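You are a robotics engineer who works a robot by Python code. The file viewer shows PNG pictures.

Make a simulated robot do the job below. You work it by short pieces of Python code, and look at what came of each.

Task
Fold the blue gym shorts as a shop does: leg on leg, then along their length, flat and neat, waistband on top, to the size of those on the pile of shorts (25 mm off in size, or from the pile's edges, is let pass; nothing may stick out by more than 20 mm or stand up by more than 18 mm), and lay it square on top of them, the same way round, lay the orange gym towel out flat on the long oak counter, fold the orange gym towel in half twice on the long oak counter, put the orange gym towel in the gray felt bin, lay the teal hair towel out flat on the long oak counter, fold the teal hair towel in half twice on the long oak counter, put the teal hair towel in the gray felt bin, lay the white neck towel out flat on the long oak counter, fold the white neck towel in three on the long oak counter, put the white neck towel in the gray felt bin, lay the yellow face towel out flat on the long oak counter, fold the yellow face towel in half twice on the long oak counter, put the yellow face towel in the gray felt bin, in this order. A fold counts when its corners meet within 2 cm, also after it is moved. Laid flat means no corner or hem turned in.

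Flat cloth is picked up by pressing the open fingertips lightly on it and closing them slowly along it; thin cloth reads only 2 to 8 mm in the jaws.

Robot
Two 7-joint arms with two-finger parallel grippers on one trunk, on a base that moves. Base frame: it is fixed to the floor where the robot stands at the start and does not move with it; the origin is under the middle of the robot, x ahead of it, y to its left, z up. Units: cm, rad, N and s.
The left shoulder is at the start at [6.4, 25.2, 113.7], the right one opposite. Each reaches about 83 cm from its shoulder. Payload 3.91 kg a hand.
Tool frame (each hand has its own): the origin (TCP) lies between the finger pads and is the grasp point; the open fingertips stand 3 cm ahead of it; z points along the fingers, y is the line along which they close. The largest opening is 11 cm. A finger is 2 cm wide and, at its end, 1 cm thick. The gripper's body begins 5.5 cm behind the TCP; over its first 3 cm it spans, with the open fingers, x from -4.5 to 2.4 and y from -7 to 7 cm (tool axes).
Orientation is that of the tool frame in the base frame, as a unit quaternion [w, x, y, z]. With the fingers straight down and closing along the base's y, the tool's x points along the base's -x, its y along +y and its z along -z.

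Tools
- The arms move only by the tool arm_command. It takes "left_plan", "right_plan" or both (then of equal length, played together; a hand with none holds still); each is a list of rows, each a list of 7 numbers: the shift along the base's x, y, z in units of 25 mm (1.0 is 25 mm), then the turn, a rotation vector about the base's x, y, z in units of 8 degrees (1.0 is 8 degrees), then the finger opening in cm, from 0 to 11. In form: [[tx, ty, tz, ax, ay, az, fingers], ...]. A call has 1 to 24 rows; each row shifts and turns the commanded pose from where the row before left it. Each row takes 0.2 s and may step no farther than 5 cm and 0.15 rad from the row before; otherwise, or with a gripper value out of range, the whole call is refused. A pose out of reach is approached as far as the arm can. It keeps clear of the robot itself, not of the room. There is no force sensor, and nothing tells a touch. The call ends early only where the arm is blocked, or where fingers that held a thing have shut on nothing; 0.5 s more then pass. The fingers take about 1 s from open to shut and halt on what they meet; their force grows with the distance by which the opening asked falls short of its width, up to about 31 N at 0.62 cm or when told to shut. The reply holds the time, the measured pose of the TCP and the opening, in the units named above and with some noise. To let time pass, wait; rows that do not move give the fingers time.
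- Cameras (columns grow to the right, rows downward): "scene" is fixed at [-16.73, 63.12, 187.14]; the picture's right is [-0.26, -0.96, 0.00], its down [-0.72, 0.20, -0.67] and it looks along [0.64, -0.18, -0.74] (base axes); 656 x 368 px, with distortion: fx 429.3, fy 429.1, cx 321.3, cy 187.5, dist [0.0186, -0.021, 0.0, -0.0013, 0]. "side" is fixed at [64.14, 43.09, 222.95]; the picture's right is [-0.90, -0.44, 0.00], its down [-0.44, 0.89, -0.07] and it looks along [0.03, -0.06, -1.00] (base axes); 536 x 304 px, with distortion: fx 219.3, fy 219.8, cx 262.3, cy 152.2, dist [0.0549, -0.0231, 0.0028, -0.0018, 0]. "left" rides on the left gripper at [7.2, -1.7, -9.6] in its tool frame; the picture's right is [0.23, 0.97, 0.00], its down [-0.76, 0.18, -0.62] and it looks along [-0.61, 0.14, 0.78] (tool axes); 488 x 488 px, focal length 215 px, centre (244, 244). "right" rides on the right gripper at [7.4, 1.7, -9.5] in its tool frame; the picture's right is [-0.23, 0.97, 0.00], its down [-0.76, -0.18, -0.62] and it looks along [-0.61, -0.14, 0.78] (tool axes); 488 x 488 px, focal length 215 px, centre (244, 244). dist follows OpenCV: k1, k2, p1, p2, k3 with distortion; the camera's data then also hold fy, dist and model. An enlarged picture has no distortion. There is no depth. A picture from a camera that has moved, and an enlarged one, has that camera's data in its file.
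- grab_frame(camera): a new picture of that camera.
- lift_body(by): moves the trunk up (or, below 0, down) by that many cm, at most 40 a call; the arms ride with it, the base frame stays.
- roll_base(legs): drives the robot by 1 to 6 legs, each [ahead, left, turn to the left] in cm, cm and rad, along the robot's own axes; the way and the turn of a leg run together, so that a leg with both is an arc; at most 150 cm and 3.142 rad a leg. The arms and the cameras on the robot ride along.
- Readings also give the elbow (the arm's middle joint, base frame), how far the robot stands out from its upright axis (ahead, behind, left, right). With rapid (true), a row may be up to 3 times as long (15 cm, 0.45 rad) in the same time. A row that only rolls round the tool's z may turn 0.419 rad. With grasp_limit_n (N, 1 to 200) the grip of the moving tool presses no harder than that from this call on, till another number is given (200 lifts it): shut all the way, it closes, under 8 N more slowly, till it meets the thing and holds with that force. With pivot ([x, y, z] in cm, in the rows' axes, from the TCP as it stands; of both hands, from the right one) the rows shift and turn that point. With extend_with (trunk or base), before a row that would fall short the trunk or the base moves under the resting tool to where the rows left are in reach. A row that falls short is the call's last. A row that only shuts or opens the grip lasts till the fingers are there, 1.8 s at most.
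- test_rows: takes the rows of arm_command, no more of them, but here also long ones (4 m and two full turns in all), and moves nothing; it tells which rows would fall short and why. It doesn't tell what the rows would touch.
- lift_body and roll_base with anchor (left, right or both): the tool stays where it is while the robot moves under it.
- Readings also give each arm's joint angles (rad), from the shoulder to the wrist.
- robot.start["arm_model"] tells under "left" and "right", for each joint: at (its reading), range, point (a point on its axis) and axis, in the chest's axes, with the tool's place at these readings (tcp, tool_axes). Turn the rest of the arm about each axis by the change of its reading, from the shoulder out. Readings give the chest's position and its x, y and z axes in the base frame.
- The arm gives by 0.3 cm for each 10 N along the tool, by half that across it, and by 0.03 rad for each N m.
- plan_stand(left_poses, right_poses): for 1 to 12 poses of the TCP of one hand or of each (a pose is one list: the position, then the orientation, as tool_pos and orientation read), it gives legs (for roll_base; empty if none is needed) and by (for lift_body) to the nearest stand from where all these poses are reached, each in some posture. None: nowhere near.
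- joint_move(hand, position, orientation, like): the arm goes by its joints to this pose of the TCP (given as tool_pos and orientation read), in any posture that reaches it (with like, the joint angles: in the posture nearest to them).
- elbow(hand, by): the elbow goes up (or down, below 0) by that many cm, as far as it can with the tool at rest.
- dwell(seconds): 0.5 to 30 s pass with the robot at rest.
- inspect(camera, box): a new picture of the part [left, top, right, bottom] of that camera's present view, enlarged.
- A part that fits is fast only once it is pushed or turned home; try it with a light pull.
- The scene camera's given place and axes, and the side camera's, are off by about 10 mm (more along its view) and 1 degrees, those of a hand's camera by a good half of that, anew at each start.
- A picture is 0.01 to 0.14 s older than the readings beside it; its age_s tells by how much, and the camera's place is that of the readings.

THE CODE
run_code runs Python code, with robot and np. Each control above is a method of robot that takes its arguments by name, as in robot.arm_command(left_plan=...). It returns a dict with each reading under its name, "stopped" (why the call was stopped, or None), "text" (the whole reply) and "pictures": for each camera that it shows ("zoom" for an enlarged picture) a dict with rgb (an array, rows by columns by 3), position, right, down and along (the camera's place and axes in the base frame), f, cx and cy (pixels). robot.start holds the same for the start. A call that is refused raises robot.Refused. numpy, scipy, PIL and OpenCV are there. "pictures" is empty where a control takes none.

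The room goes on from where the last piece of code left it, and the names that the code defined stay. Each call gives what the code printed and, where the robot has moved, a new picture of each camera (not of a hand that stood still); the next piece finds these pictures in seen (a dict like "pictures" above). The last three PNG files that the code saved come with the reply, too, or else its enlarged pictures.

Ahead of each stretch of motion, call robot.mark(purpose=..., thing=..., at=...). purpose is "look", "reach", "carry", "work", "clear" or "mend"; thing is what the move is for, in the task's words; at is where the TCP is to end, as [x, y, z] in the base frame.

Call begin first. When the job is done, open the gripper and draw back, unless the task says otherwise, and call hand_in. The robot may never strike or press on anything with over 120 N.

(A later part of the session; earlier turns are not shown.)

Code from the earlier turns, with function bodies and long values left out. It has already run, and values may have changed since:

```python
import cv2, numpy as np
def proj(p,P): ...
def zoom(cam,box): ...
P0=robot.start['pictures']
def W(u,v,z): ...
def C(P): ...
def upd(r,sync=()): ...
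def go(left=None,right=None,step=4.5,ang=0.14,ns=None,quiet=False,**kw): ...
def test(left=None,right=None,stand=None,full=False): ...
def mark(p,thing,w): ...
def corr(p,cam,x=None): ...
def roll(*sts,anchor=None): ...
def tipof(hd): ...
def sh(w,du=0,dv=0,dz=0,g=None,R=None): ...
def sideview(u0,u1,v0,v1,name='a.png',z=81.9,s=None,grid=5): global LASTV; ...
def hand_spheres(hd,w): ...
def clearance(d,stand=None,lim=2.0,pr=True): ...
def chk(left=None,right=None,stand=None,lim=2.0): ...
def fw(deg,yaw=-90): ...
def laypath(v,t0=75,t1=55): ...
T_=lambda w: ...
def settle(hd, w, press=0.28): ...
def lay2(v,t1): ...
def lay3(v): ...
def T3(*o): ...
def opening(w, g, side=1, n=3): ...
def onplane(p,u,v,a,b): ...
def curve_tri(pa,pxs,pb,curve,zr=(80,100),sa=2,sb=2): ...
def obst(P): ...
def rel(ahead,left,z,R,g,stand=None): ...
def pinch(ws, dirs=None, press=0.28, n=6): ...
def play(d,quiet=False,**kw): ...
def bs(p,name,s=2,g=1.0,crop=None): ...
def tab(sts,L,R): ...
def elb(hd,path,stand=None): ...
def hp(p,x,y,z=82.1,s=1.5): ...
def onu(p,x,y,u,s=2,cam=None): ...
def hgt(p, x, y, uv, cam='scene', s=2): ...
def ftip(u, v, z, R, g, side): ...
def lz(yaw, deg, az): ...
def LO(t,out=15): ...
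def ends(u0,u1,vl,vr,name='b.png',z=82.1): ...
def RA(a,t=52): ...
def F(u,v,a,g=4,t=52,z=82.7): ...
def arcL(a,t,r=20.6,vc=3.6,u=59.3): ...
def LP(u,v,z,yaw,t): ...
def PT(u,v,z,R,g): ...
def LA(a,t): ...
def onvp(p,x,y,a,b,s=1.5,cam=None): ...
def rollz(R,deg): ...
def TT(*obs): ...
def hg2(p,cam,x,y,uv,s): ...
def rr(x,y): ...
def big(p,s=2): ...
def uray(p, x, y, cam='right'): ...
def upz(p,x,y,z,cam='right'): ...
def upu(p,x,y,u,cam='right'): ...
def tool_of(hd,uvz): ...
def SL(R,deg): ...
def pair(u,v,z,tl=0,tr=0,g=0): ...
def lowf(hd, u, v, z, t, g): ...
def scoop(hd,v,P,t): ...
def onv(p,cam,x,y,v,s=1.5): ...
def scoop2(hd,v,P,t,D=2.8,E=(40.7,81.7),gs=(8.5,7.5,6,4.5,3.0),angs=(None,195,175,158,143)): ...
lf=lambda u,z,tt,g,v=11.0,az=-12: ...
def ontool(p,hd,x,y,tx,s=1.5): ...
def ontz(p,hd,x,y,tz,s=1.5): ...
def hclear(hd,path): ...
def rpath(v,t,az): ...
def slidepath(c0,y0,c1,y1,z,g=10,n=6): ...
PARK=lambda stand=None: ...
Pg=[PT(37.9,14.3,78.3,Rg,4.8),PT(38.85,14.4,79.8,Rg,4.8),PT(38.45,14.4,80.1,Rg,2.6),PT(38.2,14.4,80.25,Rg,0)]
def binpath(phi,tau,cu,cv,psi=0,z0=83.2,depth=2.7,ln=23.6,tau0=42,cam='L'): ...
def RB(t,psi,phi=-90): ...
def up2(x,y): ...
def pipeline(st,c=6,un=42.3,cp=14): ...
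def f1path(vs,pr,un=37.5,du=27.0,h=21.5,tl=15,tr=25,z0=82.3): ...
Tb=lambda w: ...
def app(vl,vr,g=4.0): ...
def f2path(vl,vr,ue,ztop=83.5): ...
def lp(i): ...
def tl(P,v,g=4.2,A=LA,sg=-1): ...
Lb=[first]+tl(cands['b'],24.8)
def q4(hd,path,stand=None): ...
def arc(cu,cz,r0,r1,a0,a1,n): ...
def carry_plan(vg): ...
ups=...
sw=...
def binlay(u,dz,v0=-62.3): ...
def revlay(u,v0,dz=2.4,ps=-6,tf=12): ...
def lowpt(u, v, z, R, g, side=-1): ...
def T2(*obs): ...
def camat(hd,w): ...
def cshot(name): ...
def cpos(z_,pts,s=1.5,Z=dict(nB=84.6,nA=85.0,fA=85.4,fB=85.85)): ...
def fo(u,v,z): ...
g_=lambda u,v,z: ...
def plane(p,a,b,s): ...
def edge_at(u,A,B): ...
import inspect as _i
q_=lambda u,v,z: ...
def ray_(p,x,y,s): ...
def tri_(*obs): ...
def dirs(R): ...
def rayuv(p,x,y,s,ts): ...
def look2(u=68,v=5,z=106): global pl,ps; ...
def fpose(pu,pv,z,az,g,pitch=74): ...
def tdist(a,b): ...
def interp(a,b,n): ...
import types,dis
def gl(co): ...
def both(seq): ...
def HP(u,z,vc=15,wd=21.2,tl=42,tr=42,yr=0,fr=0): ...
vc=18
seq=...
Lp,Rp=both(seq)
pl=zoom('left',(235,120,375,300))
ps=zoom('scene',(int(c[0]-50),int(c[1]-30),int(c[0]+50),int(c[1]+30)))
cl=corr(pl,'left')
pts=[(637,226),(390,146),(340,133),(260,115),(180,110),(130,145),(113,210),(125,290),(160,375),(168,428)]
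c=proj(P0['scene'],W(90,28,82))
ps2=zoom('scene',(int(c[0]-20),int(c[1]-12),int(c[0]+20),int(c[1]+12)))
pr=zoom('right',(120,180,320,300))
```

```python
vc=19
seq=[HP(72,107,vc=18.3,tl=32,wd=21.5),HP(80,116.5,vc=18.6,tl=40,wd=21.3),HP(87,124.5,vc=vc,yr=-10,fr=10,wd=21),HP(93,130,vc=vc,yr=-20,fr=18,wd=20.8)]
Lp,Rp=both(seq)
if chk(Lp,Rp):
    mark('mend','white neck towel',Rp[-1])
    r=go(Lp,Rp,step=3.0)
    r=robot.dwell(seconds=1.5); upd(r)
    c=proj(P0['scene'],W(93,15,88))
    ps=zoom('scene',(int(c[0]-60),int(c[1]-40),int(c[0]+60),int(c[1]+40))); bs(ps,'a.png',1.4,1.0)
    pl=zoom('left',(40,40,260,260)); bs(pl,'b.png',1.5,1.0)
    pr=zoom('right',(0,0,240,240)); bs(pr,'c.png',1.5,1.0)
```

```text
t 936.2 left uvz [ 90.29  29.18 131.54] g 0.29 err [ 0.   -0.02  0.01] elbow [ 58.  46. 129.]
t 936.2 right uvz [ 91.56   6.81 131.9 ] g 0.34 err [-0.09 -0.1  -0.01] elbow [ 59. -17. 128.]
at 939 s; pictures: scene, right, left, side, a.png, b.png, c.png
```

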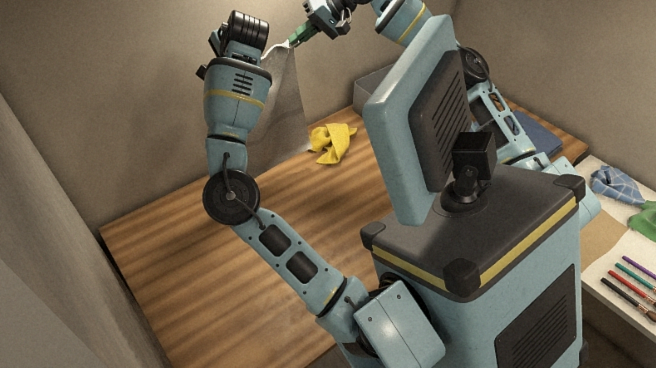

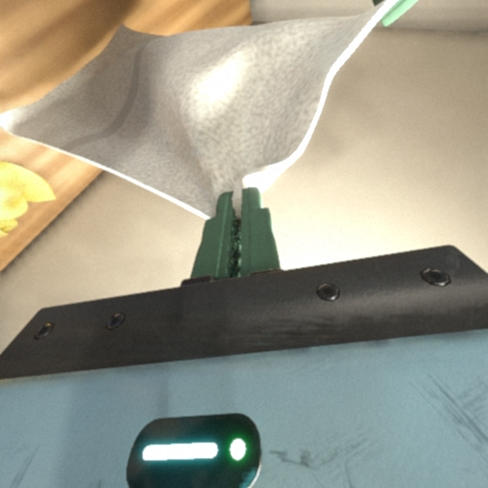

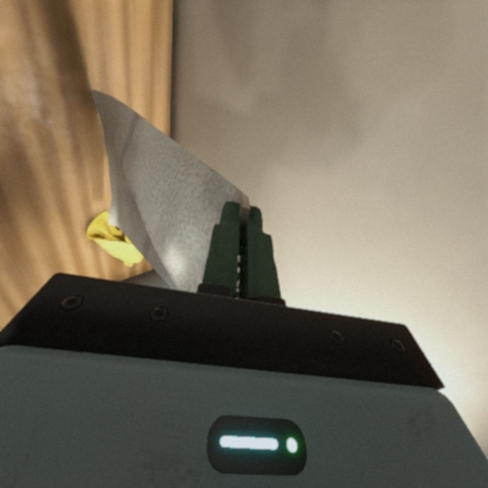

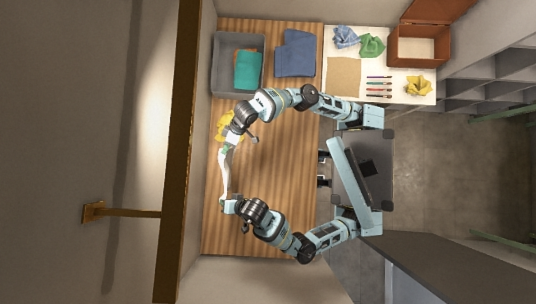

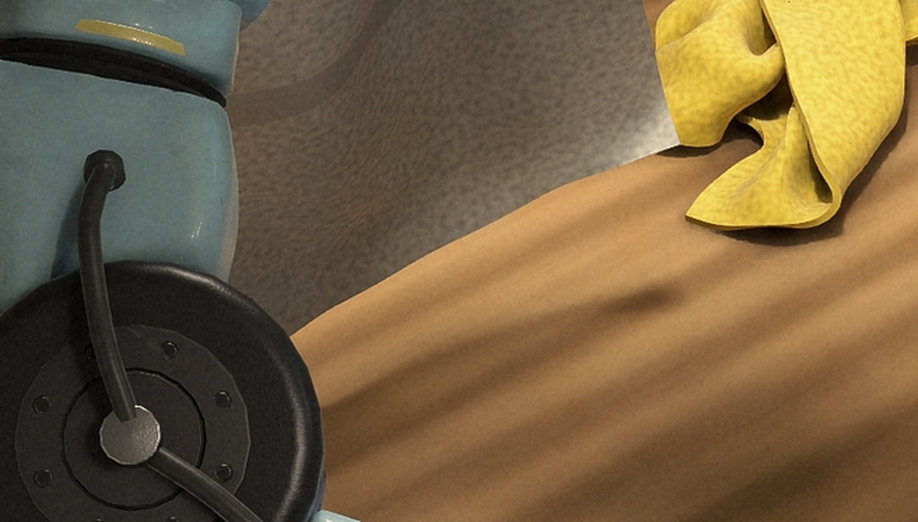

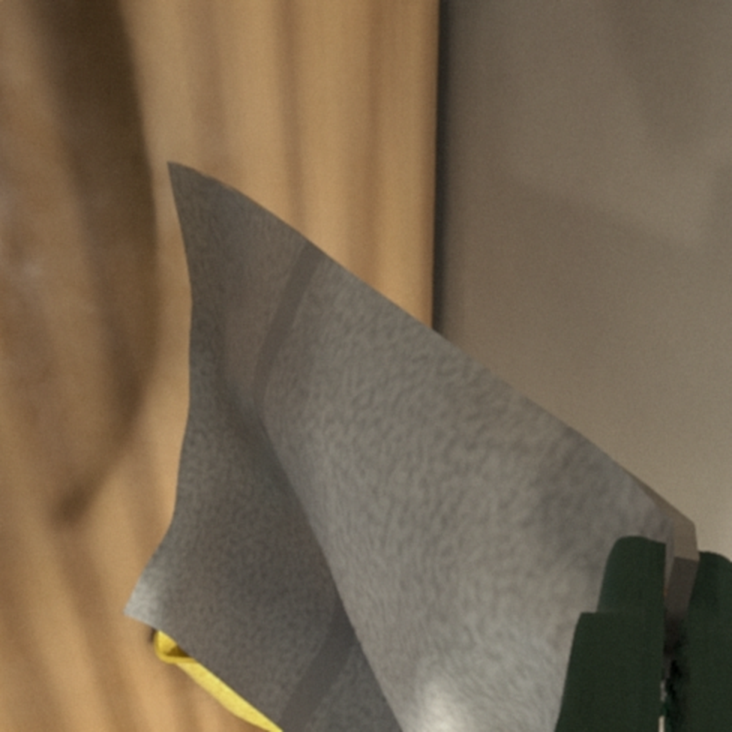

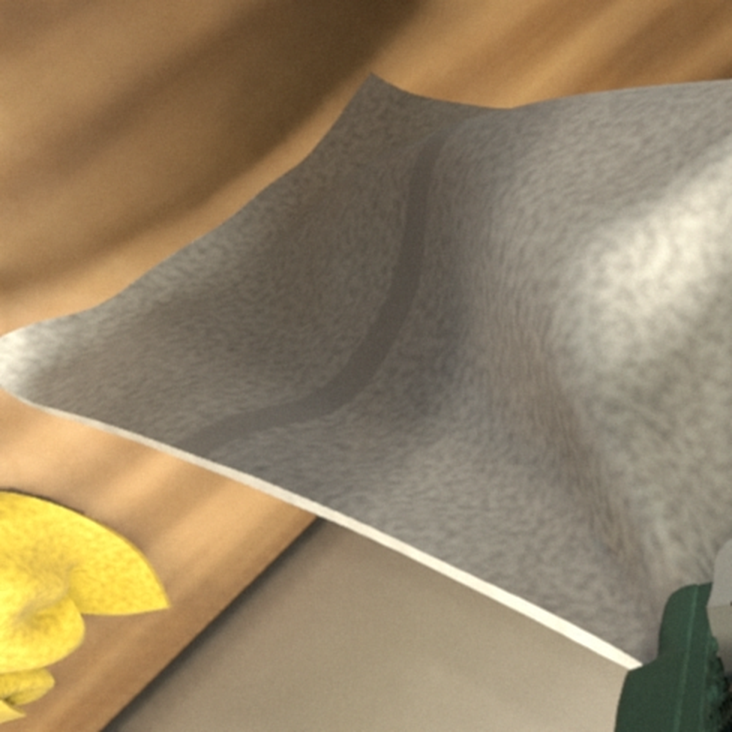

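```python
cl,cr,cs=corr(pl,'left'),corr(pr,'right'),corr(ps,'scene')
print('left corner',tri_((cl,168,162,1.5),(cr,372,73,1.5)))
print('right corner',tri_((cl,125,612,1.5),(cs,680,146,1.4)))
print('stripe left',tri_((cl,314,250,1.5),(cr,478,108,1.5)))
print('mid hem',tri_((cl,175,515,1.5),(cs,565,183,1.4)))
sideview(80,105,-2,36,'b.png',z=92,s=20)
```

```text
left corner (array([94.  , 28.31, 87.14]), [0.05, 0.05])
right corner (array([86.37,  6.38, 95.23]), [0.85, 0.85])
stripe left (array([95.67, 27.45, 98.05]), [1.23, 1.23])
mid hem (array([90.19, 10.5 , 92.43]), [0.85, 0.85])
at 941 s; pictures: b.png
```

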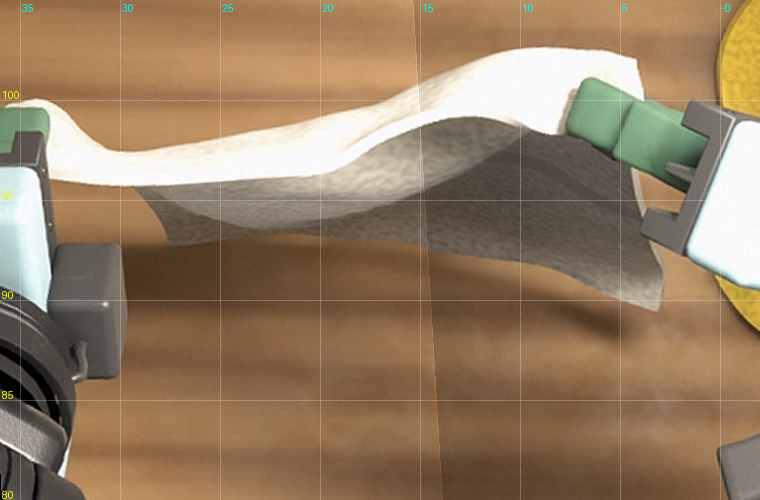

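```python
def HP2(u,zl,zr,wd,**k):
    a,b=HP(u,zl+0.7,vc=19,wd=wd,**k)[0],HP(u,zr,vc=19,wd=wd,**k)[1]; return a,b
seq=[HP2(93,126.8,123.8,20.7,yr=-14,fr=10),HP2(90.5,125.0,121.6,20.7,yr=-10,fr=6),HP2(86,123.3,119.8,20.8,yr=-4,fr=0),HP2(81,121.8,118.3,20.9),HP2(77,119.3,116.0,21.0)]
print([tdist(*x) for x in seq])
Lp,Rp=both(seq)
if chk(Lp,Rp):
    r=go(Lp,Rp,step=2.5)
    c=proj(P0['scene'],W(85,17,86))
    ps=zoom('scene',(int(c[0]-60),int(c[1]-40),int(c[0]+60),int(c[1]+40))); bs(ps,'a.png',1.4,1.0)
    sideview(65,100,-2,38,'b.png',z=82,s=20)
```

```text
[20.5, 20.6, 20.7, 20.8, 20.9]
t 944.7 left uvz [ 74.31  29.24 121.45] g 0.29 err [ 0.01 -0.06 -0.08] elbow [ 54.  57. 124.]
t 944.7 right uvz [ 76.97   6.58 118.29] g 0.34 err [-0.03 -0.12  0.06] elbow [ 59. -28. 121.]
at 945 s; pictures: scene, right, left, side, a.png, b.png
```

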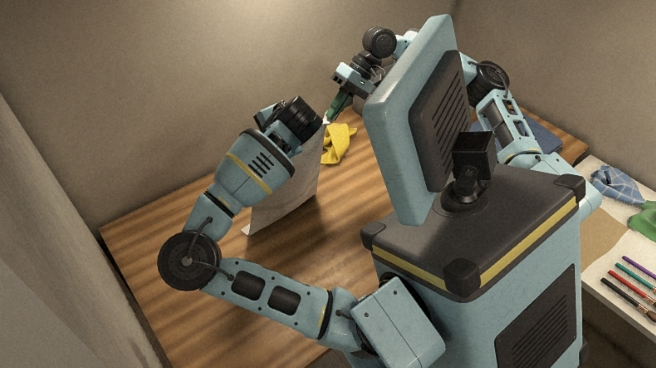

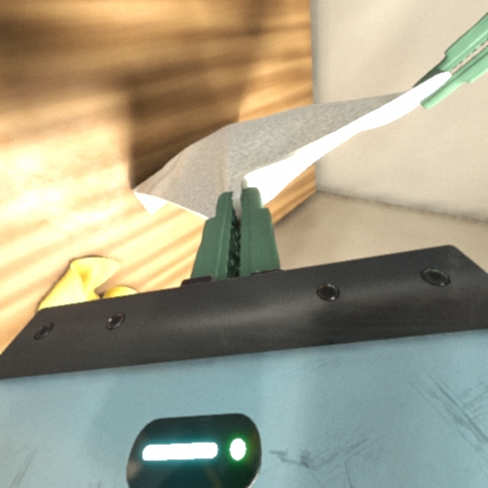

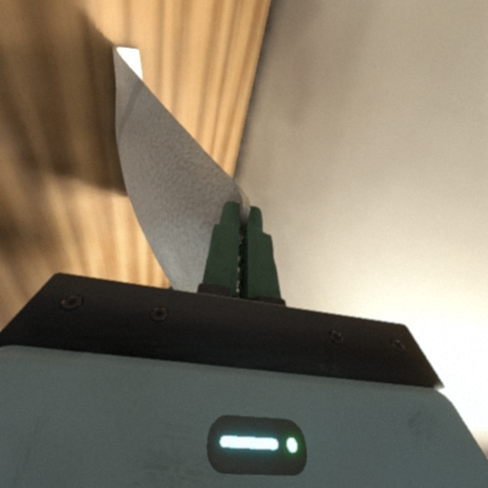

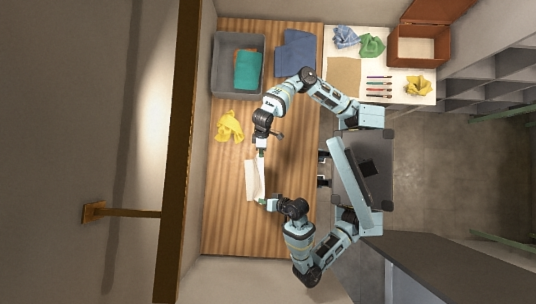

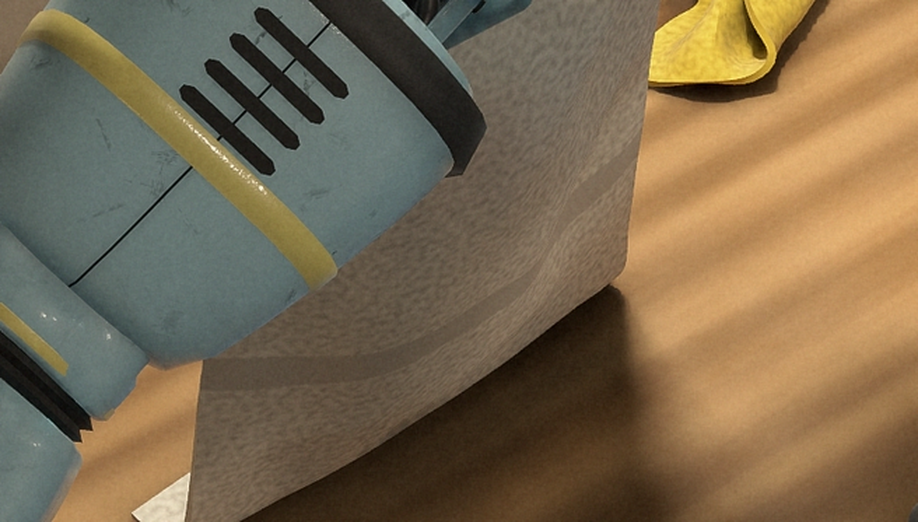

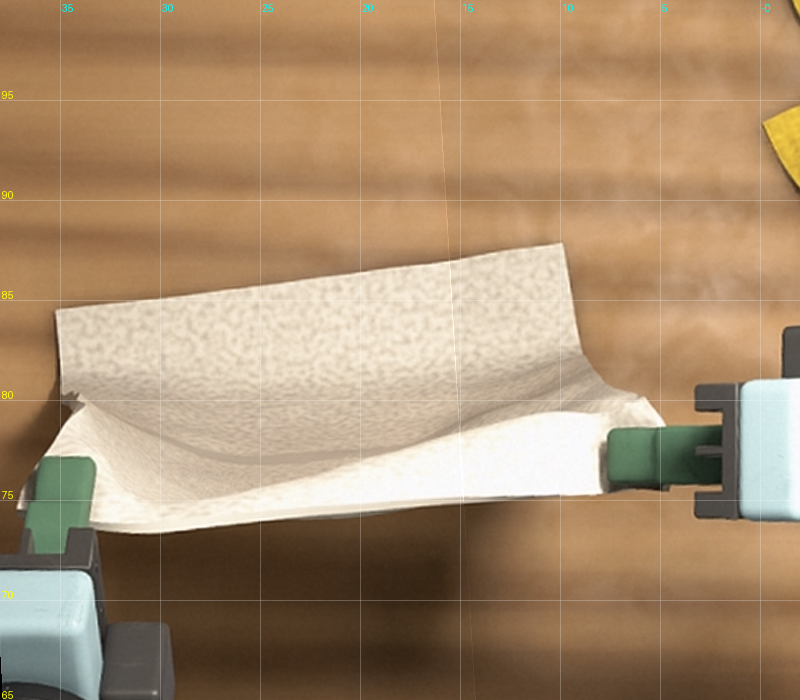

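```python
pl=zoom('left',(80,20,280,220)); bs(pl,'a.png',2,1.0)
pr=zoom('right',(110,90,290,270)); bs(pr,'b.png',1.6,0.8)
```

```text
at 946 s; pictures: a.png, b.png
```

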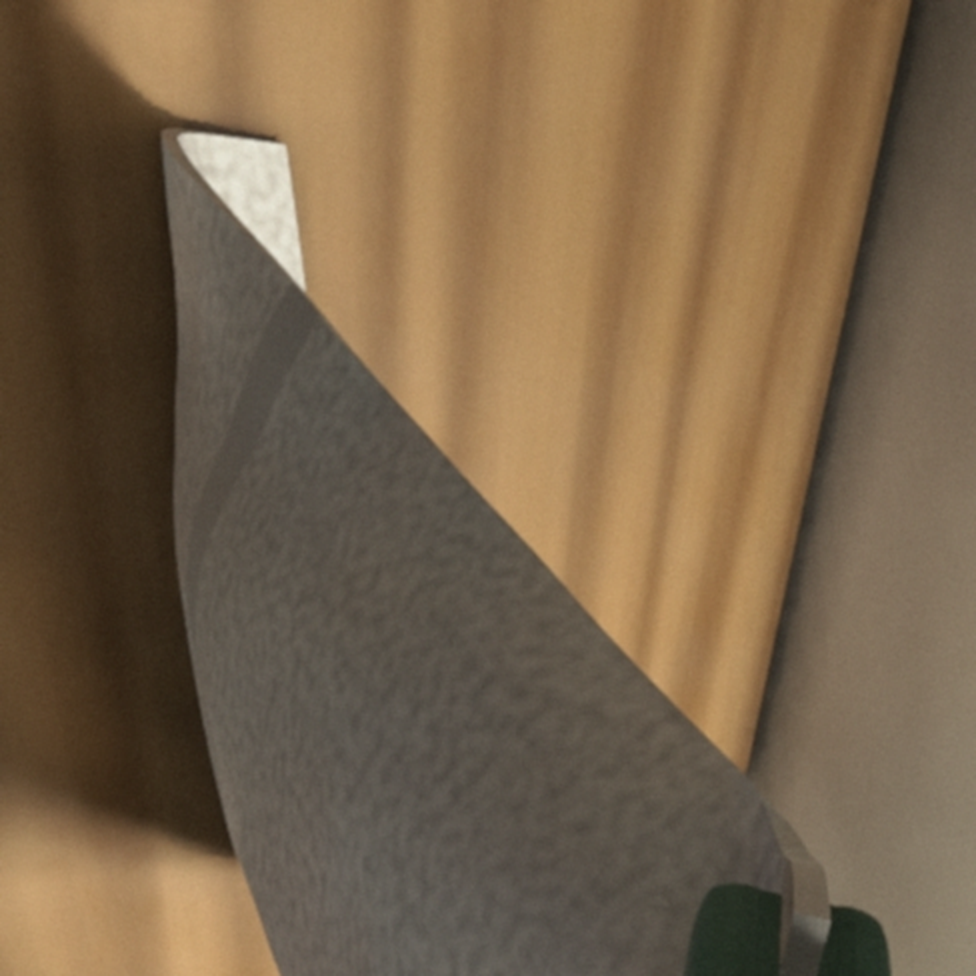

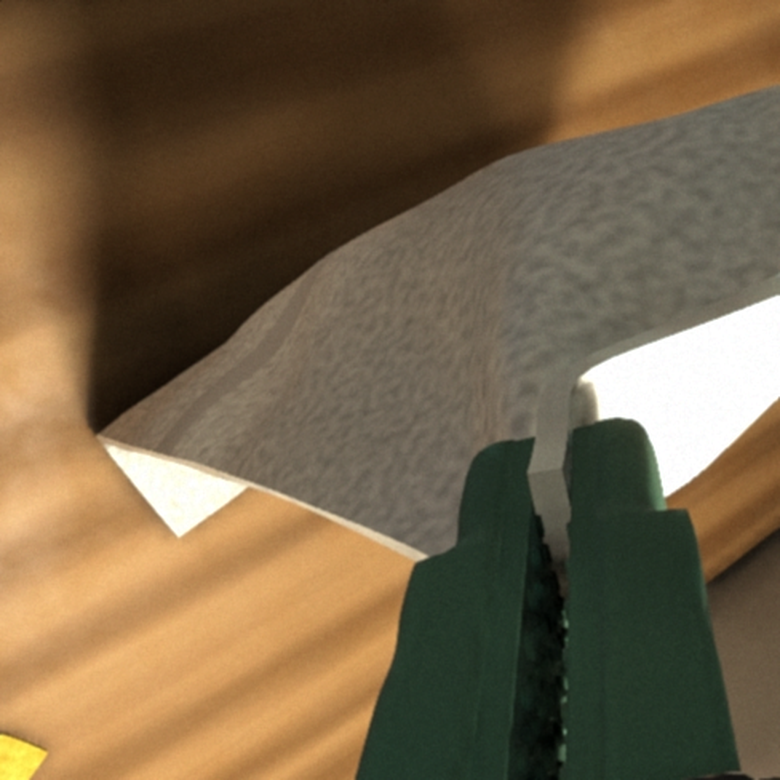

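```python
seq=[HP2(82,124,120.7,20.9),HP2(88,128,124.8,20.7,yr=-6,fr=4),HP2(93.5,127.2,124.4,20.7,yr=-15,fr=11)]
seq2=[HP2(91,125.0,122.0,20.7,yr=-10,fr=6),HP2(86.5,122.5,119.9,20.8,yr=-4,fr=0),HP2(81.7,119.3,117.2,21.0)]
Lp,Rp=both(seq); L2,R2=both(seq2)
if chk(Lp+L2,Rp+R2):
    r=go(Lp,Rp,step=2.2)
    r=robot.dwell(seconds=2); upd(r)
    r=go(L2,R2,step=2.7)
    c=proj(P0['scene'],W(88,19,86))
    ps=zoom('scene',(int(c[0]-60),int(c[1]-40),int(c[0]+60),int(c[1]+40))); bs(ps,'a.png',1.4,1.0)
    sideview(68,102,-2,40,'b.png',z=82,s=20)
```

```text
t 948.6 left uvz [ 90.82  29.08 129.3 ] g 0.29 err [ 0.03 -0.07 -0.13] elbow [ 59.  47. 127.]
t 948.6 right uvz [ 92.49   6.76 126.52] g 0.34 err [-0.08 -0.15  0.03] elbow [ 60. -15. 126.]
t 952.7 left uvz [ 79.05  29.3  121.47] g 0.29 err [ 0.06 -0.   -0.06] elbow [ 56.  56. 123.]
t 952.7 right uvz [ 81.68   6.66 119.47] g 0.34 err [-0.02 -0.04  0.04] elbow [ 60. -25. 122.]
at 953 s; pictures: scene, right, left, side, a.png, b.png
```

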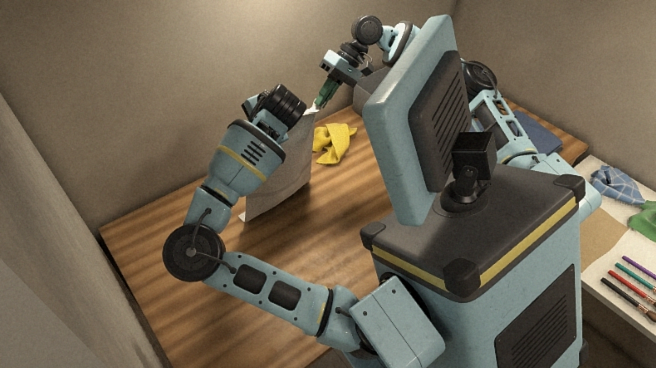

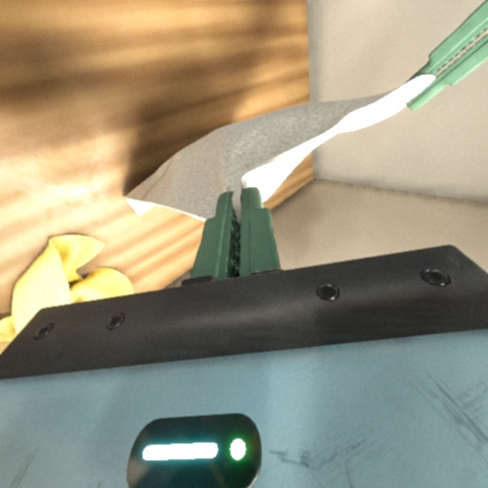

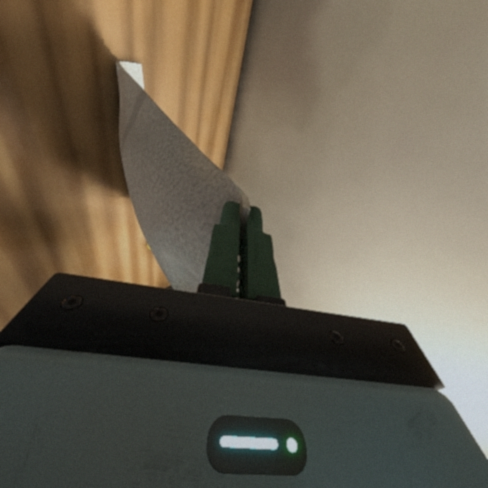

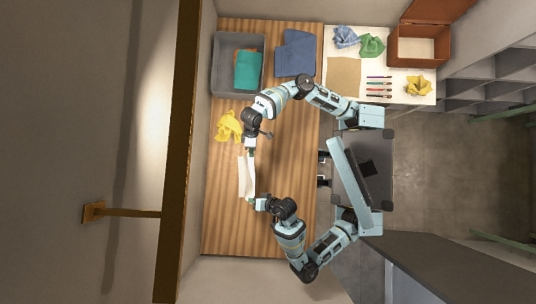

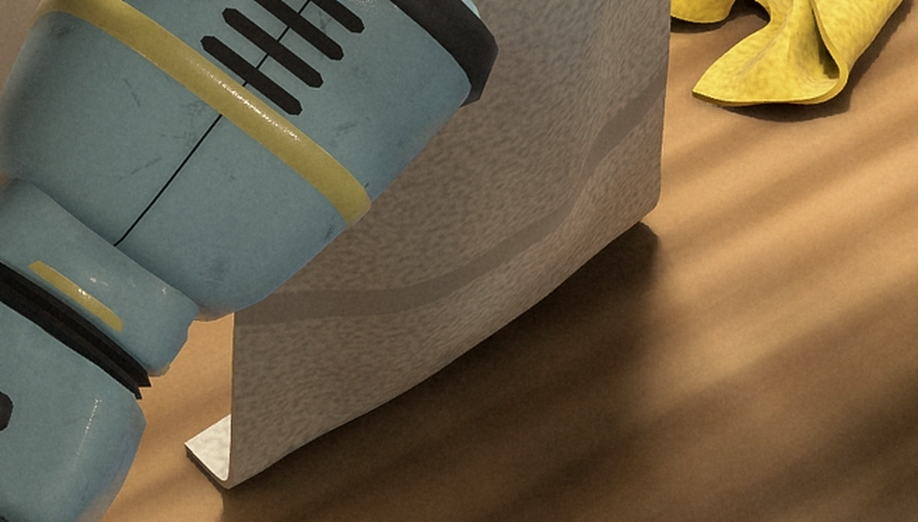

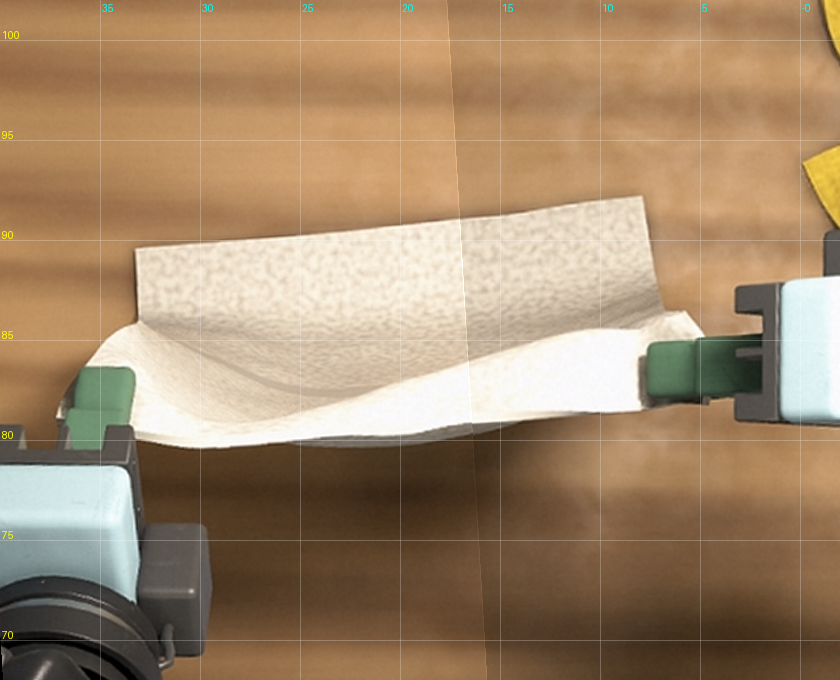

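```python
vc=20
seq=[HP(76,113,vc=19.5,tl=36,wd=21.4),HP(70,107,vc=vc,tl=28,wd=21.6),HP(65.5,102.7,vc=vc,tl=24,wd=21.7)]
Lp,Rp=both(seq)
stB=(0,17.7,0)
seq2=[seq[-1],HP(60,97.2,vc=vc,tl=34,wd=21.8),HP(54,91.5,vc=vc,wd=21.9),HP(48.5,86.5,vc=vc,wd=21.9),HP(44.5,83.6,vc=vc,wd=21.9)]
L2,R2=both(seq2); print(test(L2,R2,stand=stB))
if chk(Lp,Rp):
    mark('carry','white neck towel',R2[-1])
    r=go(Lp,Rp,step=3.0)
    roll(stB,anchor='both')
    sideview(50,100,-2,40,'b.png',z=82,s=16)
```

```text
every row is in reach
CLOSE {('left', 'lwall'): (1.1, 'elbow', 10)}
t 956.4 left uvz [ 63.59  30.63 104.69] g 0.29 err [ 0.01 -0.02 -0.05] elbow [ 53.  61. 117.]
t 956.4 right uvz [ 65.4    7.28 104.98] g 0.34 err [-0.1  -0.06  0.05] elbow [ 55. -35. 116.]
t 961.8 None stand (np.float64(0.61), np.float64(17.56), np.float64(0.0)) chest [  5.2  17.6 114.2]
left uvz [ 64.03  30.61 104.67] g 0.29 err [0. 0. 0.] elbow [ 38.  55. 117.]
right uvz [ 65.86   7.26 104.99] g 0.34 err [0. 0. 0.] elbow [ 38. -19. 115.]
at 962 s; pictures: scene, right, left, side, b.png
```

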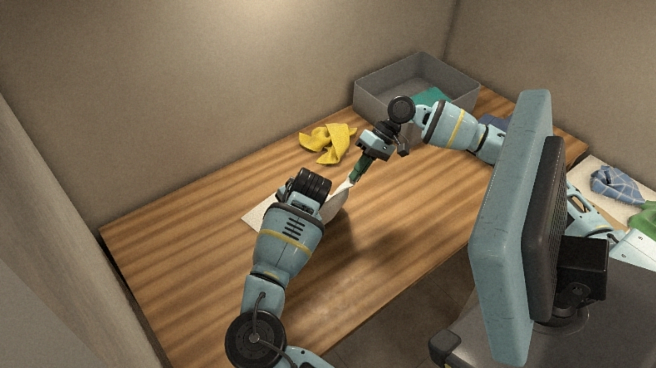

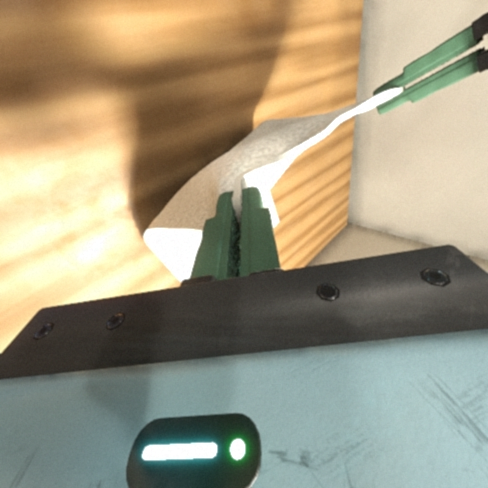

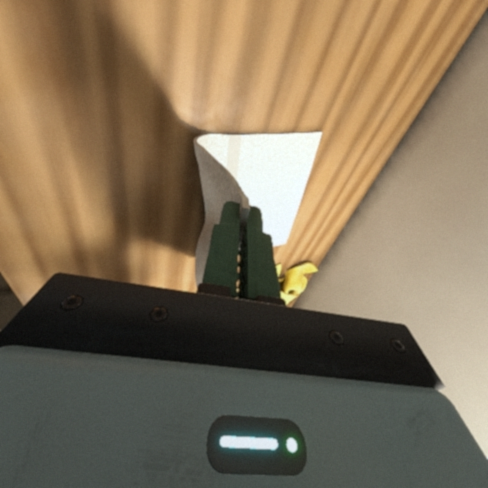

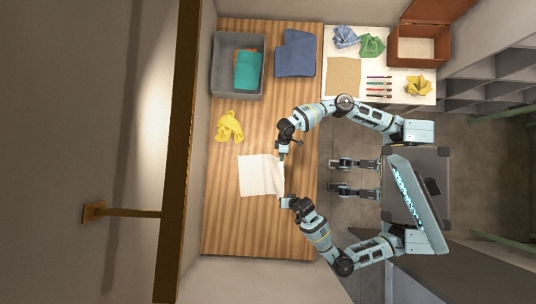

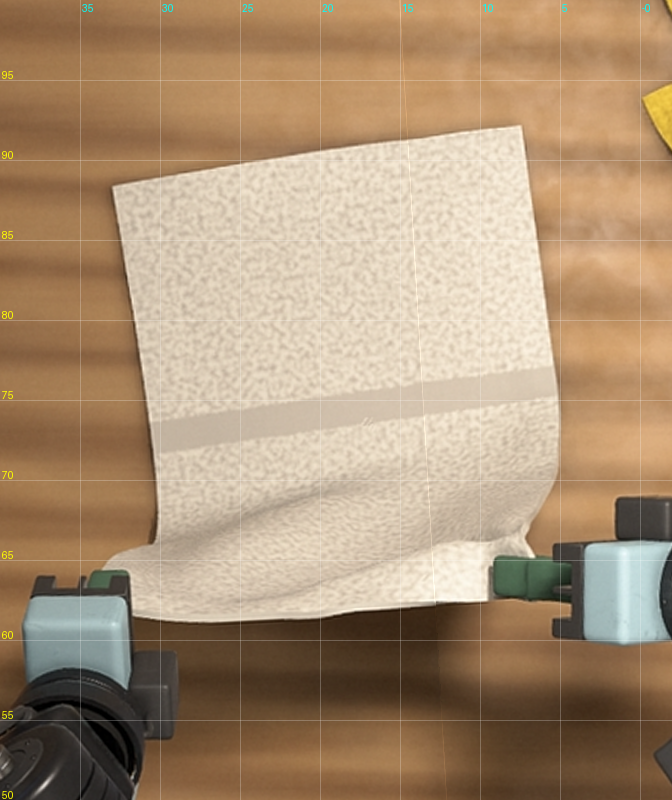

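```python
seq2=[HP(59.5,97.2,vc=vc,tl=34,wd=21.8),HP(53.3,91.5,vc=vc,wd=21.9),HP(48.0,86.8,vc=vc,wd=21.9),HP(45.2,84.2,vc=vc,wd=21.9)]
L2,R2=both(seq2)
if chk(L2,R2):
    r=go(L2,R2,step=2.5)
    sideview(36,96,-2,40,'b.png',z=82,s=16)
    c=proj(P0['scene'],W(65,20,82))
    ps=zoom('scene',(int(c[0]-110),int(c[1]-75),int(c[0]+110),int(c[1]+75))); bs(ps,'a.png',1.4,1.0)
```

```text
CLOSE {('left', 'lwall'): (1.1, 'elbow', 8)}
t 965.4 left uvz [42.49 30.75 85.74] g 0.29 err [ 0.   -0.    0.01] elbow [ 34.  61. 105.]
t 965.4 right uvz [45.18  7.27 86.46] g 0.34 err [-0.02  0.03  0.03] elbow [ 29. -31. 107.]
at 965 s; pictures: scene, right, left, side, b.png, a.png
```

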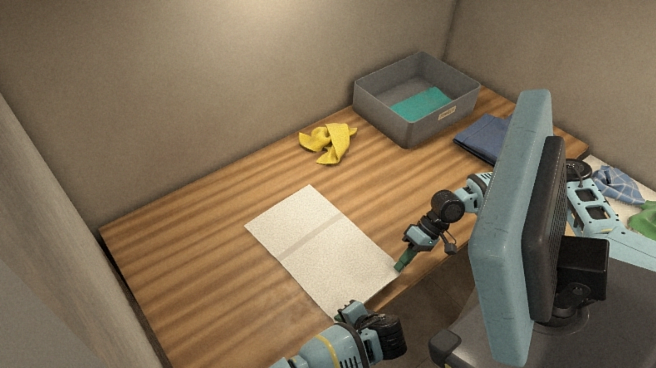

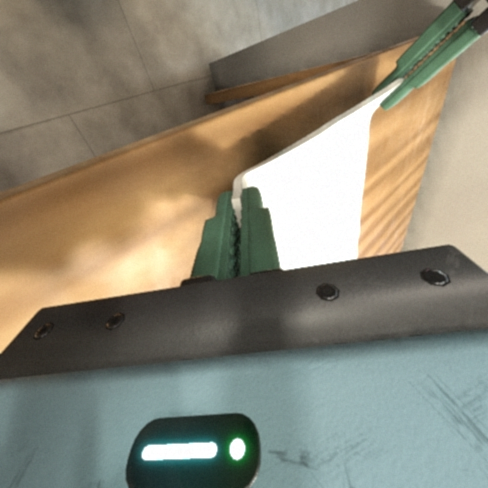

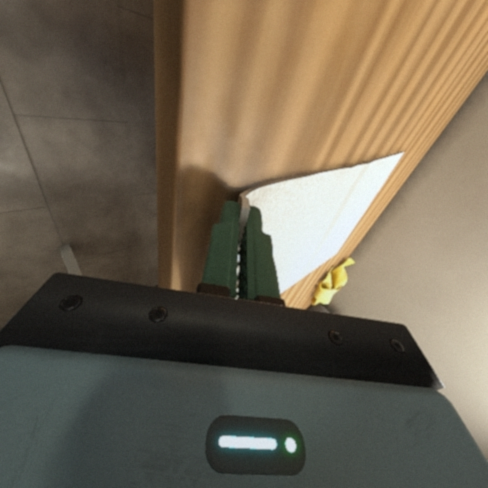

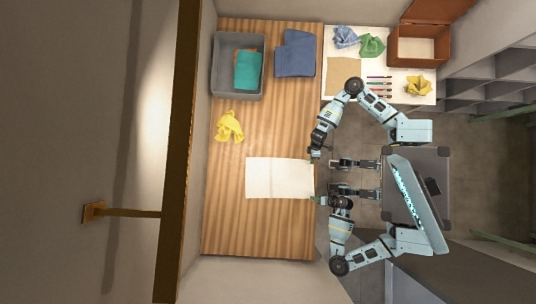

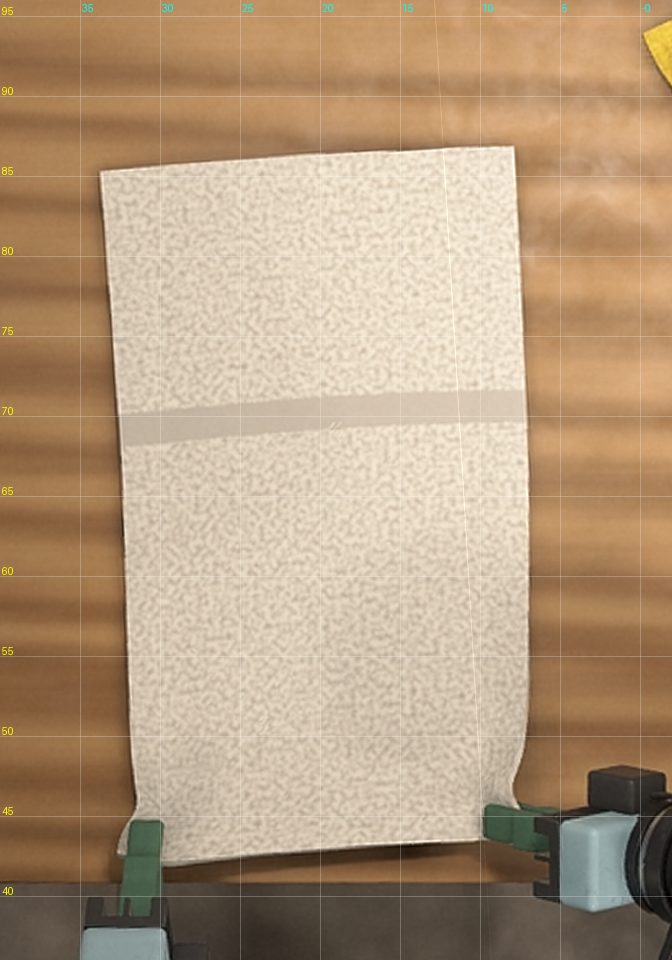

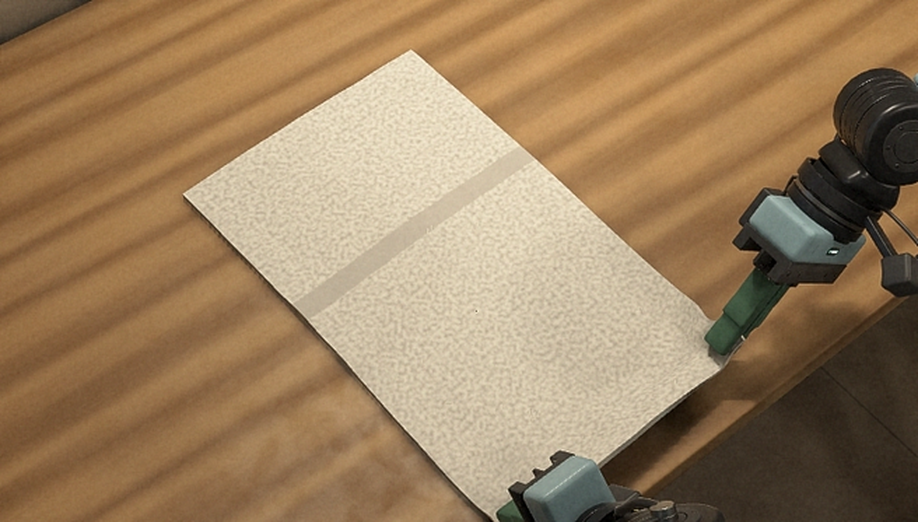

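```python
a,b=HP(45.1,83.35,vc=vc,wd=21.9)
a=sh(a,dz=0.25); b=sh(b,dz=-0.35)
oa=opening(a,3.0,-1,2); ob=opening(b,3.0,-1,2)
Lp=[a]+oa+[sh(oa[-1],du=-2.2,dz=0.15),sh(oa[-1],du=-4.2,dz=0.9),sh(oa[-1],du=-5.0,dz=3.5)]
Rp=[b]+ob+[sh(ob[-1],dv=-2.2,dz=0.15),sh(ob[-1],dv=-4.2,dz=0.9),sh(ob[-1],dv=-5.5,dz=3.5)]
for x in (a,oa[-1],b,ob[-1]):
    print([np.round(C(x[0]+2.8*x[1][:,2]+s*(x[2]/2+0.9)*x[1][:,1]),1) for s in (-1,1)])
if chk(Lp,Rp):
    mark('clear','white neck towel',Rp[-1])
    r=go(Lp,Rp,step=1.5)
    r=robot.dwell(seconds=1.5); upd(r)
    sideview(34,92,-2,40,'b.png',z=82,s=16)
    ps=zoom('scene',(int(c[0]-110),int(c[1]-75),int(c[0]+110),int(c[1]+85))); bs(ps,'a.png',1.4,1.0)
```

```text
[array([43.6, 30.7, 82.4]), array([44.9, 30.7, 83.7])]
[array([43.3, 30.7, 82.2]), array([46.9, 30.7, 85.4])]
[array([45.1,  8.4, 82.5]), array([45.1,  9.8, 83.8])]
[array([45.1,  8.2, 82.3]), array([45.1, 11.8, 85.5])]
REACH left hand would fall short: row 6 (row 6: joint 4 at its end (1 is at the shoulder); short by 2.2 cm and 0.0 rad; the last pose is in reach with the trunk moved by 5.0 cm
CLOSE {('left', 'lwall'): (1.3, 'elbow', 2)}
at 965 s; pictures: scene, side
```

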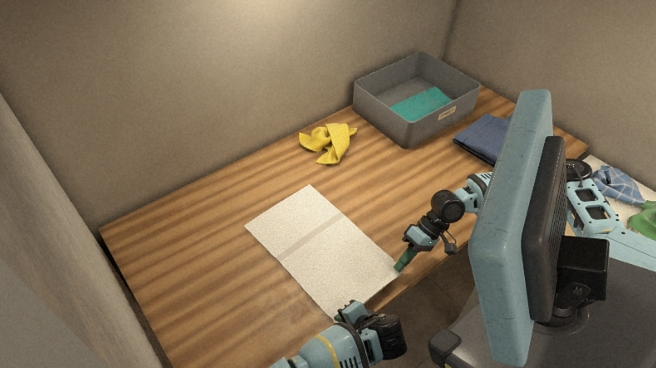

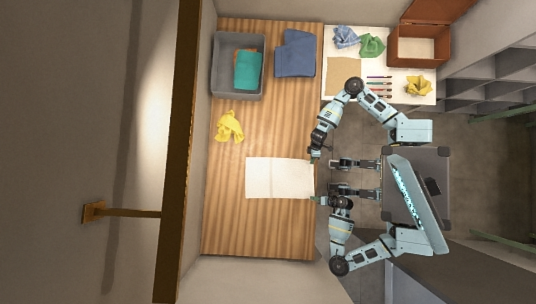

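```python
fl=[(int(fn.__code__.co_filename[4:]),nm,str(_i.signature(fn))) for nm,fn in globals().items() if isinstance(fn,types.FunctionType) and fn.__code__.co_filename.startswith('code')]
print([x for x in sorted(fl) if 180<=x[0]<359])
def desc(w):
    t=C(w[0]+3*w[1][:,2]); z=dirs(w[1])['z']; x=dirs(w[1])['x']
    return (np.round(t,1).tolist(), round(float(np.degrees(np.arctan2(z[0],-z[2])))), x.tolist(), round(float(w[2]),1))
for nm,v in list(globals().items()):
    if isinstance(v,list) and len(v)>=3 and all(isinstance(e,(list,tuple)) and len(e)==3 and isinstance(e[1],np.ndarray) and np.shape(e[1])==(3,3) for e in v) and nm not in ('Lp','Rp','L2','R2','path'):
        print(nm,len(v),desc(v[0]),desc(v[-1]))
```

```text
[(180, 'pair', '(u, v, z, tl=0, tr=0, g=0)'), (188, 'lowf', '(hd, u, v, z, t, g)'), (189, 'scoop', '(hd, v, P, t)'), (191, 'onv', '(p, cam, x, y, v, s=1.5)'), (194, 'scoop2', '(hd, v, P, t, D=2.8, E=(40.7, 81.7), gs=(8.5, 7.5, 6, 4.5, 3.0), angs=(None, 195, 175, 158, 143))'), (202, 'lf', '(u, z, tt, g, v=11.0, az=-12)'), (205, 'ontool', '(p, hd, x, y, tx, s=1.5)'), (207, 'ontz', '(p, hd, x, y, tz, s=1.5)'), (211, 'hclear', '(hd, path)'), (212, 'rpath', '(v, t, az)'), (213, 'slidepath', '(c0, y0, c1, y1, z, g=10, n=6)'), (215, 'PARK', '(stand=None)'), (226, 'binpath', "(phi, tau, cu, cv, psi=0, z0=83.2, depth=2.7, ln=23.6, tau0=42, cam='L')"), (230, 'RB', '(t, psi, phi=-90)'), (244, 'up2', '(x, y)'), (245, 'pipeline', '(st, c=6, un=42.3, cp=14)'), (257, 'f1path', '(vs, pr, un=37.5, du=27.0, h=21.5, tl=15, tr=25, z0=82.3)'), (268, 'Tb', '(w)'), (276, 'app', '(vl, vr, g=4.0)'), (276, 'f2path', '(vl, vr, ue, ztop=83.5)'), (278, 'lp', '(i)'), (279, 'tl', '(P, v, g=4.2, A=<function LA at 0x7fc001976e80>, sg=-1)'), (282, 'q4', '(hd, path, stand=None)'), (296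, 'arc', '(cu, cz, r0, r1, a0, a1, n)'), (306, 'carry_plan', '(vg)'), (316, 'binlay', '(u, dz, v0=-62.3)'), (322, 'revlay', '(u, v0, dz=2.4, ps=-6, tf=12)'), (330, 'lowpt', '(u, v, z, R, g, side=-1)'), (332, 'T2', '(*obs)'), (336, 'camat', '(hd, w)'), (341, 'cshot', '(name)'), (345, 'cpos', "(z_, pts, s=1.5, Z={'nB': 84.6, 'nA': 85.0, 'fA': 85.4, 'fB': 85.85})"), (345, 'fo', '(u, v, z)'), (354, 'g_', '(u, v, z)'), (356, 'edge_at', '(u, A, B)'), (356, 'plane', '(p, a, b, s)')]
Lo 3 ([65.1, 25.3, 84.2], 1, [-0.0, 1.0, -0.0], 1.4) ([66.5, 25.2, 84.2], 1, [-0.0, 1.0, -0.0], 4.2)
Ro 3 ([68.0, 7.1, 84.8], 9, [-0.0, -1.0, -0.0], 1.4) ([69.4, 7.2, 85.0], 9, [-0.0, -1.0, -0.0], 4.2)
Lu 3 ([48.5, -18.5, 84.0], 0, [-0.0, 0.93, 0.37], 6.0) ([49.0, -18.0, 92.0], 0, [-0.0, 1.0, 0.0], 6.0)
Lb 5 ([38.0, 16.0, 90.5], 14, [-0.62, 0.76, -0.18], 4.2) ([34.6, 24.8, 75.5], 123, [0.21, 0.98, -0.0], 4.2)
Lpath 5 ([49.9, -12.0, 83.8], 0, [-0.0, 0.74, -0.67], 4.0) ([44.2, -23.7, 83.7], 16, [0.43, 0.75, 0.5], 0.0)
up 5 ([37.5, 12.7, 83.0], 108, [0.17, -0.98, -0.0], 0.0) ([52.0, 12.3, 108.0], 3, [-0.0, -1.0, -0.0], 0.0)
RL 3 ([88.9, -41.9, 84.7], 2, [1.0, 0.01, 0.03], 2.2) ([88.9, -40.8, 87.7], 4, [1.0, 0.01, 0.07], 4.8)
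ol 3 ([61.8, 13.3, 84.0], 0, [-0.03, 1.0, 0.0], 1.4) ([63.2, 13.3, 84.2], 0, [-0.03, 1.0, 0.0], 4.2)
orr 3 ([63.8, -7.3, 84.0], 0, [0.07, -1.0, 0.0], 1.4) ([65.2, -7.2, 84.2], 0, [0.07, -1.0, 0.0], 4.2)
Rlay 3 ([66.0, 12.0, 107.0], 0, [-1.0, -0.0, 0.0], 0.0) ([66.0, -12.0, 83.0], 0, [-1.0, -0.0, 0.0], 0.0)
L 3 ([66.2, 25.2, 86.4], 1, [-0.0, 1.0, -0.0], 4.2) ([63.5, 36.0, 93.0], 20, [-0.0, 1.0, -0.0], 4.0)
op 3 ([44.9, 29.7, 81.9], 0, [-0.0, 0.98, 0.17], 1.4) ([43.6, 29.7, 81.9], 0, [-0.0, 0.98, 0.17], 4.2)
P2 4 ([38.0, 8.0, 88.5], 24, [0.21, -0.98, -0.0], 5.0) ([33.0, 14.3, 74.0], 130, [0.21, -0.98, -0.0], 5.0)
L3 4 ([39.4, -8.4, 83.0], 0, [-1.0, 0.0, -0.0], 3.0) ([37.0, 8.0, 92.0], 15, [-0.41, 0.91, -0.11], 4.0)
R3 4 ([64.3, -8.2, 83.1], 16, [0.97, -0.1, 0.24], 3.0) ([42.0, -13.0, 93.0], 12, [0.25, -0.97, 0.05], 4.0)
Pg 4 ([37.9, 14.3, 78.3], 149, [0.14, -0.99, 0.0], 4.8) ([38.2, 14.4, 80.2], 149, [0.14, -0.99, 0.0], 0.0)
Pl 5 ([37.0, 14.3, 83.0], 108, [0.21, -0.98, 0.0], 0.0) ([52.0, 14.3, 107.0], 3, [-0.0, -1.0, -0.0], 0.0)
LY 4 ([88.8, -61.6, 103.2], 4, [0.98, -0.18, 0.13], 0.0) ([88.8, -45.0, 88.0], 2, [1.0, -0.02, 0.05], 0.0)
R2_ 6 ([38.2, 6.5, 82.0], 92, [-0.0, -1.0, -0.0], 0.0) ([64.0, 6.5, 83.6], 0, [-0.0, -1.0, 0.0], 0.0)
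rest 6 ([38.3, 6.0, 81.7], 66, [-0.0, -1.0, -0.0], 6.0) ([64.3, 6.0, 83.6], 0, [-0.0, -1.0, 0.0], 0.0)
sw 7 ([47.8, 12.0, 86.5], 2, [-0.0, -1.0, -0.0], 9.5) ([33.8, 12.4, 73.5], 136, [0.14, -0.99, 0.0], 5.0)
at 965 s; pictures: none, as the robot has not moved
```

```python
A_=app(30,10); F_=f2path(30,10,66)
for P in list(A_)+list(F_):
    print([desc(w)[:2]+(desc(w)[2][0],desc(w)[3]) for w in P])
print([desc(w) for w in Lb]); print([desc(w) for w in sw]); print([desc(w) for w in Pg])
print([desc(w) for w in ups['b'](12)])
print([desc(w) for w in slidepath((60,15),0,(45,12),90,83.0)])
```

```text
[([37.0, 15.0, 91.0], 12, -0.63, 4.0), ([36.0, 30.0, 88.0], 29, 0.21, 4.0), ([33.3, 30.4, 80.0], 80, 0.21, 4.0), ([34.6, 30.4, 75.5], 125, 0.21, 4.0)]
[([50.0, 2.0, 91.0], 25, 0.7, 4.0), ([35.0, 9.4, 88.5], 29, 0.21, 4.0), ([31.5, 9.0, 80.0], 80, 0.21, 4.0), ([33.6, 9.4, 75.8], 120, 0.21, 4.0)]
[([37.8, 30.0, 82.0], 100, 0.21, 0.0), ([39.3, 30.0, 85.0], 61, 0.21, 0.0), ([44.5, 30.0, 90.3], 32, 0.11, 0.0), ([53.0, 30.0, 91.5], 5, 0.02, 0.0), ([59.0, 30.0, 87.3], 0, -0.0, 0.0), ([66.0, 30.0, 83.5], 0, -0.0, 0.0)]
[([37.8, 10.0, 82.0], 100, 0.21, 0.0), ([39.3, 10.0, 85.0], 61, 0.21, 0.0), ([44.5, 10.0, 90.3], 32, 0.11, 0.0), ([53.0, 10.0, 91.5], 5, 0.02, 0.0), ([59.0, 10.0, 87.3], 0, -0.0, 0.0), ([66.0, 10.0, 83.5], 0, -0.0, 0.0)]
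[([38.0, 16.0, 90.5], 14, [-0.62, 0.76, -0.18], 4.2), ([36.0, 24.8, 87.0], 35, [0.07, 1.0, -0.0], 4.2), ([34.8, 24.8, 83.0], 58, [0.1, 0.99, -0.0], 4.2), ([33.8, 24.8, 79.0], 88, [0.21, 0.98, -0.0], 4.2), ([34.6, 24.8, 75.5], 123, [0.21, 0.98, -0.0], 4.2)]
[([47.8, 12.0, 86.5], 2, [-0.0, -1.0, -0.0], 9.5), ([42.3, 1.9, 88.0], 25, [-0.14, -0.99, -0.0], 6.0), ([38.8, 0.4, 83.3], 38, [-0.16, -0.99, -0.0], 5.0), ([37.8, 0.4, 80.8], 56, [-0.1, -0.99, -0.0], 5.0), ([36.5, 0.4, 77.0], 95, [-0.0, -1.0, -0.0], 5.0), ([34.3, 3.4, 73.6], 128, [0.1, -0.99, 0.0], 5.0), ([33.8, 12.4, 73.5], 136, [0.14, -0.99, 0.0], 5.0)]
[([37.9, 14.3, 78.3], 149, [0.14, -0.99, 0.0], 4.8), ([38.8, 14.4, 79.8], 149, [0.14, -0.99, 0.0], 4.8), ([38.4, 14.4, 80.1], 149, [0.14, -0.99, 0.0], 2.6), ([38.2, 14.4, 80.2], 149, [0.14, -0.99, 0.0], 0.0)]
[([37.5, 12.0, 83.0], 108, [0.17, -0.98, -0.0], 0.0), ([39.5, 12.0, 86.0], 63, [0.21, -0.98, -0.0], 0.0), ([43.5, 12.0, 92.0], 31, [0.21, -0.98, -0.0], 0.0), ([48.0, 12.0, 101.5], 14, [-0.0, -1.0, -0.0], 0.0), ([52.0, 12.0, 107.0], 3, [-0.0, -1.0, -0.0], 0.0)]
[([60.0, 15.0, 83.0], 0, [-1.0, -0.0, 0.0], 10.0), ([59.1, 14.5, 83.0], 0, [-0.93, -0.37, 0.0], 10.0), ([57.4, 14.0, 83.0], 0, [-0.73, -0.69, 0.0], 10.0), ([55.1, 13.5, 83.0], 0, [-0.42, -0.91, 0.0], 10.0), ([52.2, 13.0, 83.0], 0, [-0.05, -1.0, 0.0], 10.0), ([48.8, 12.5, 83.0], 0, [-0.0, -1.0, 0.0], 10.0), ([45.0, 12.0, 83.0], 0, [-0.0, -1.0, 0.0], 10.0)]
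at 965 s; pictures: none, as the robot has not moved
```

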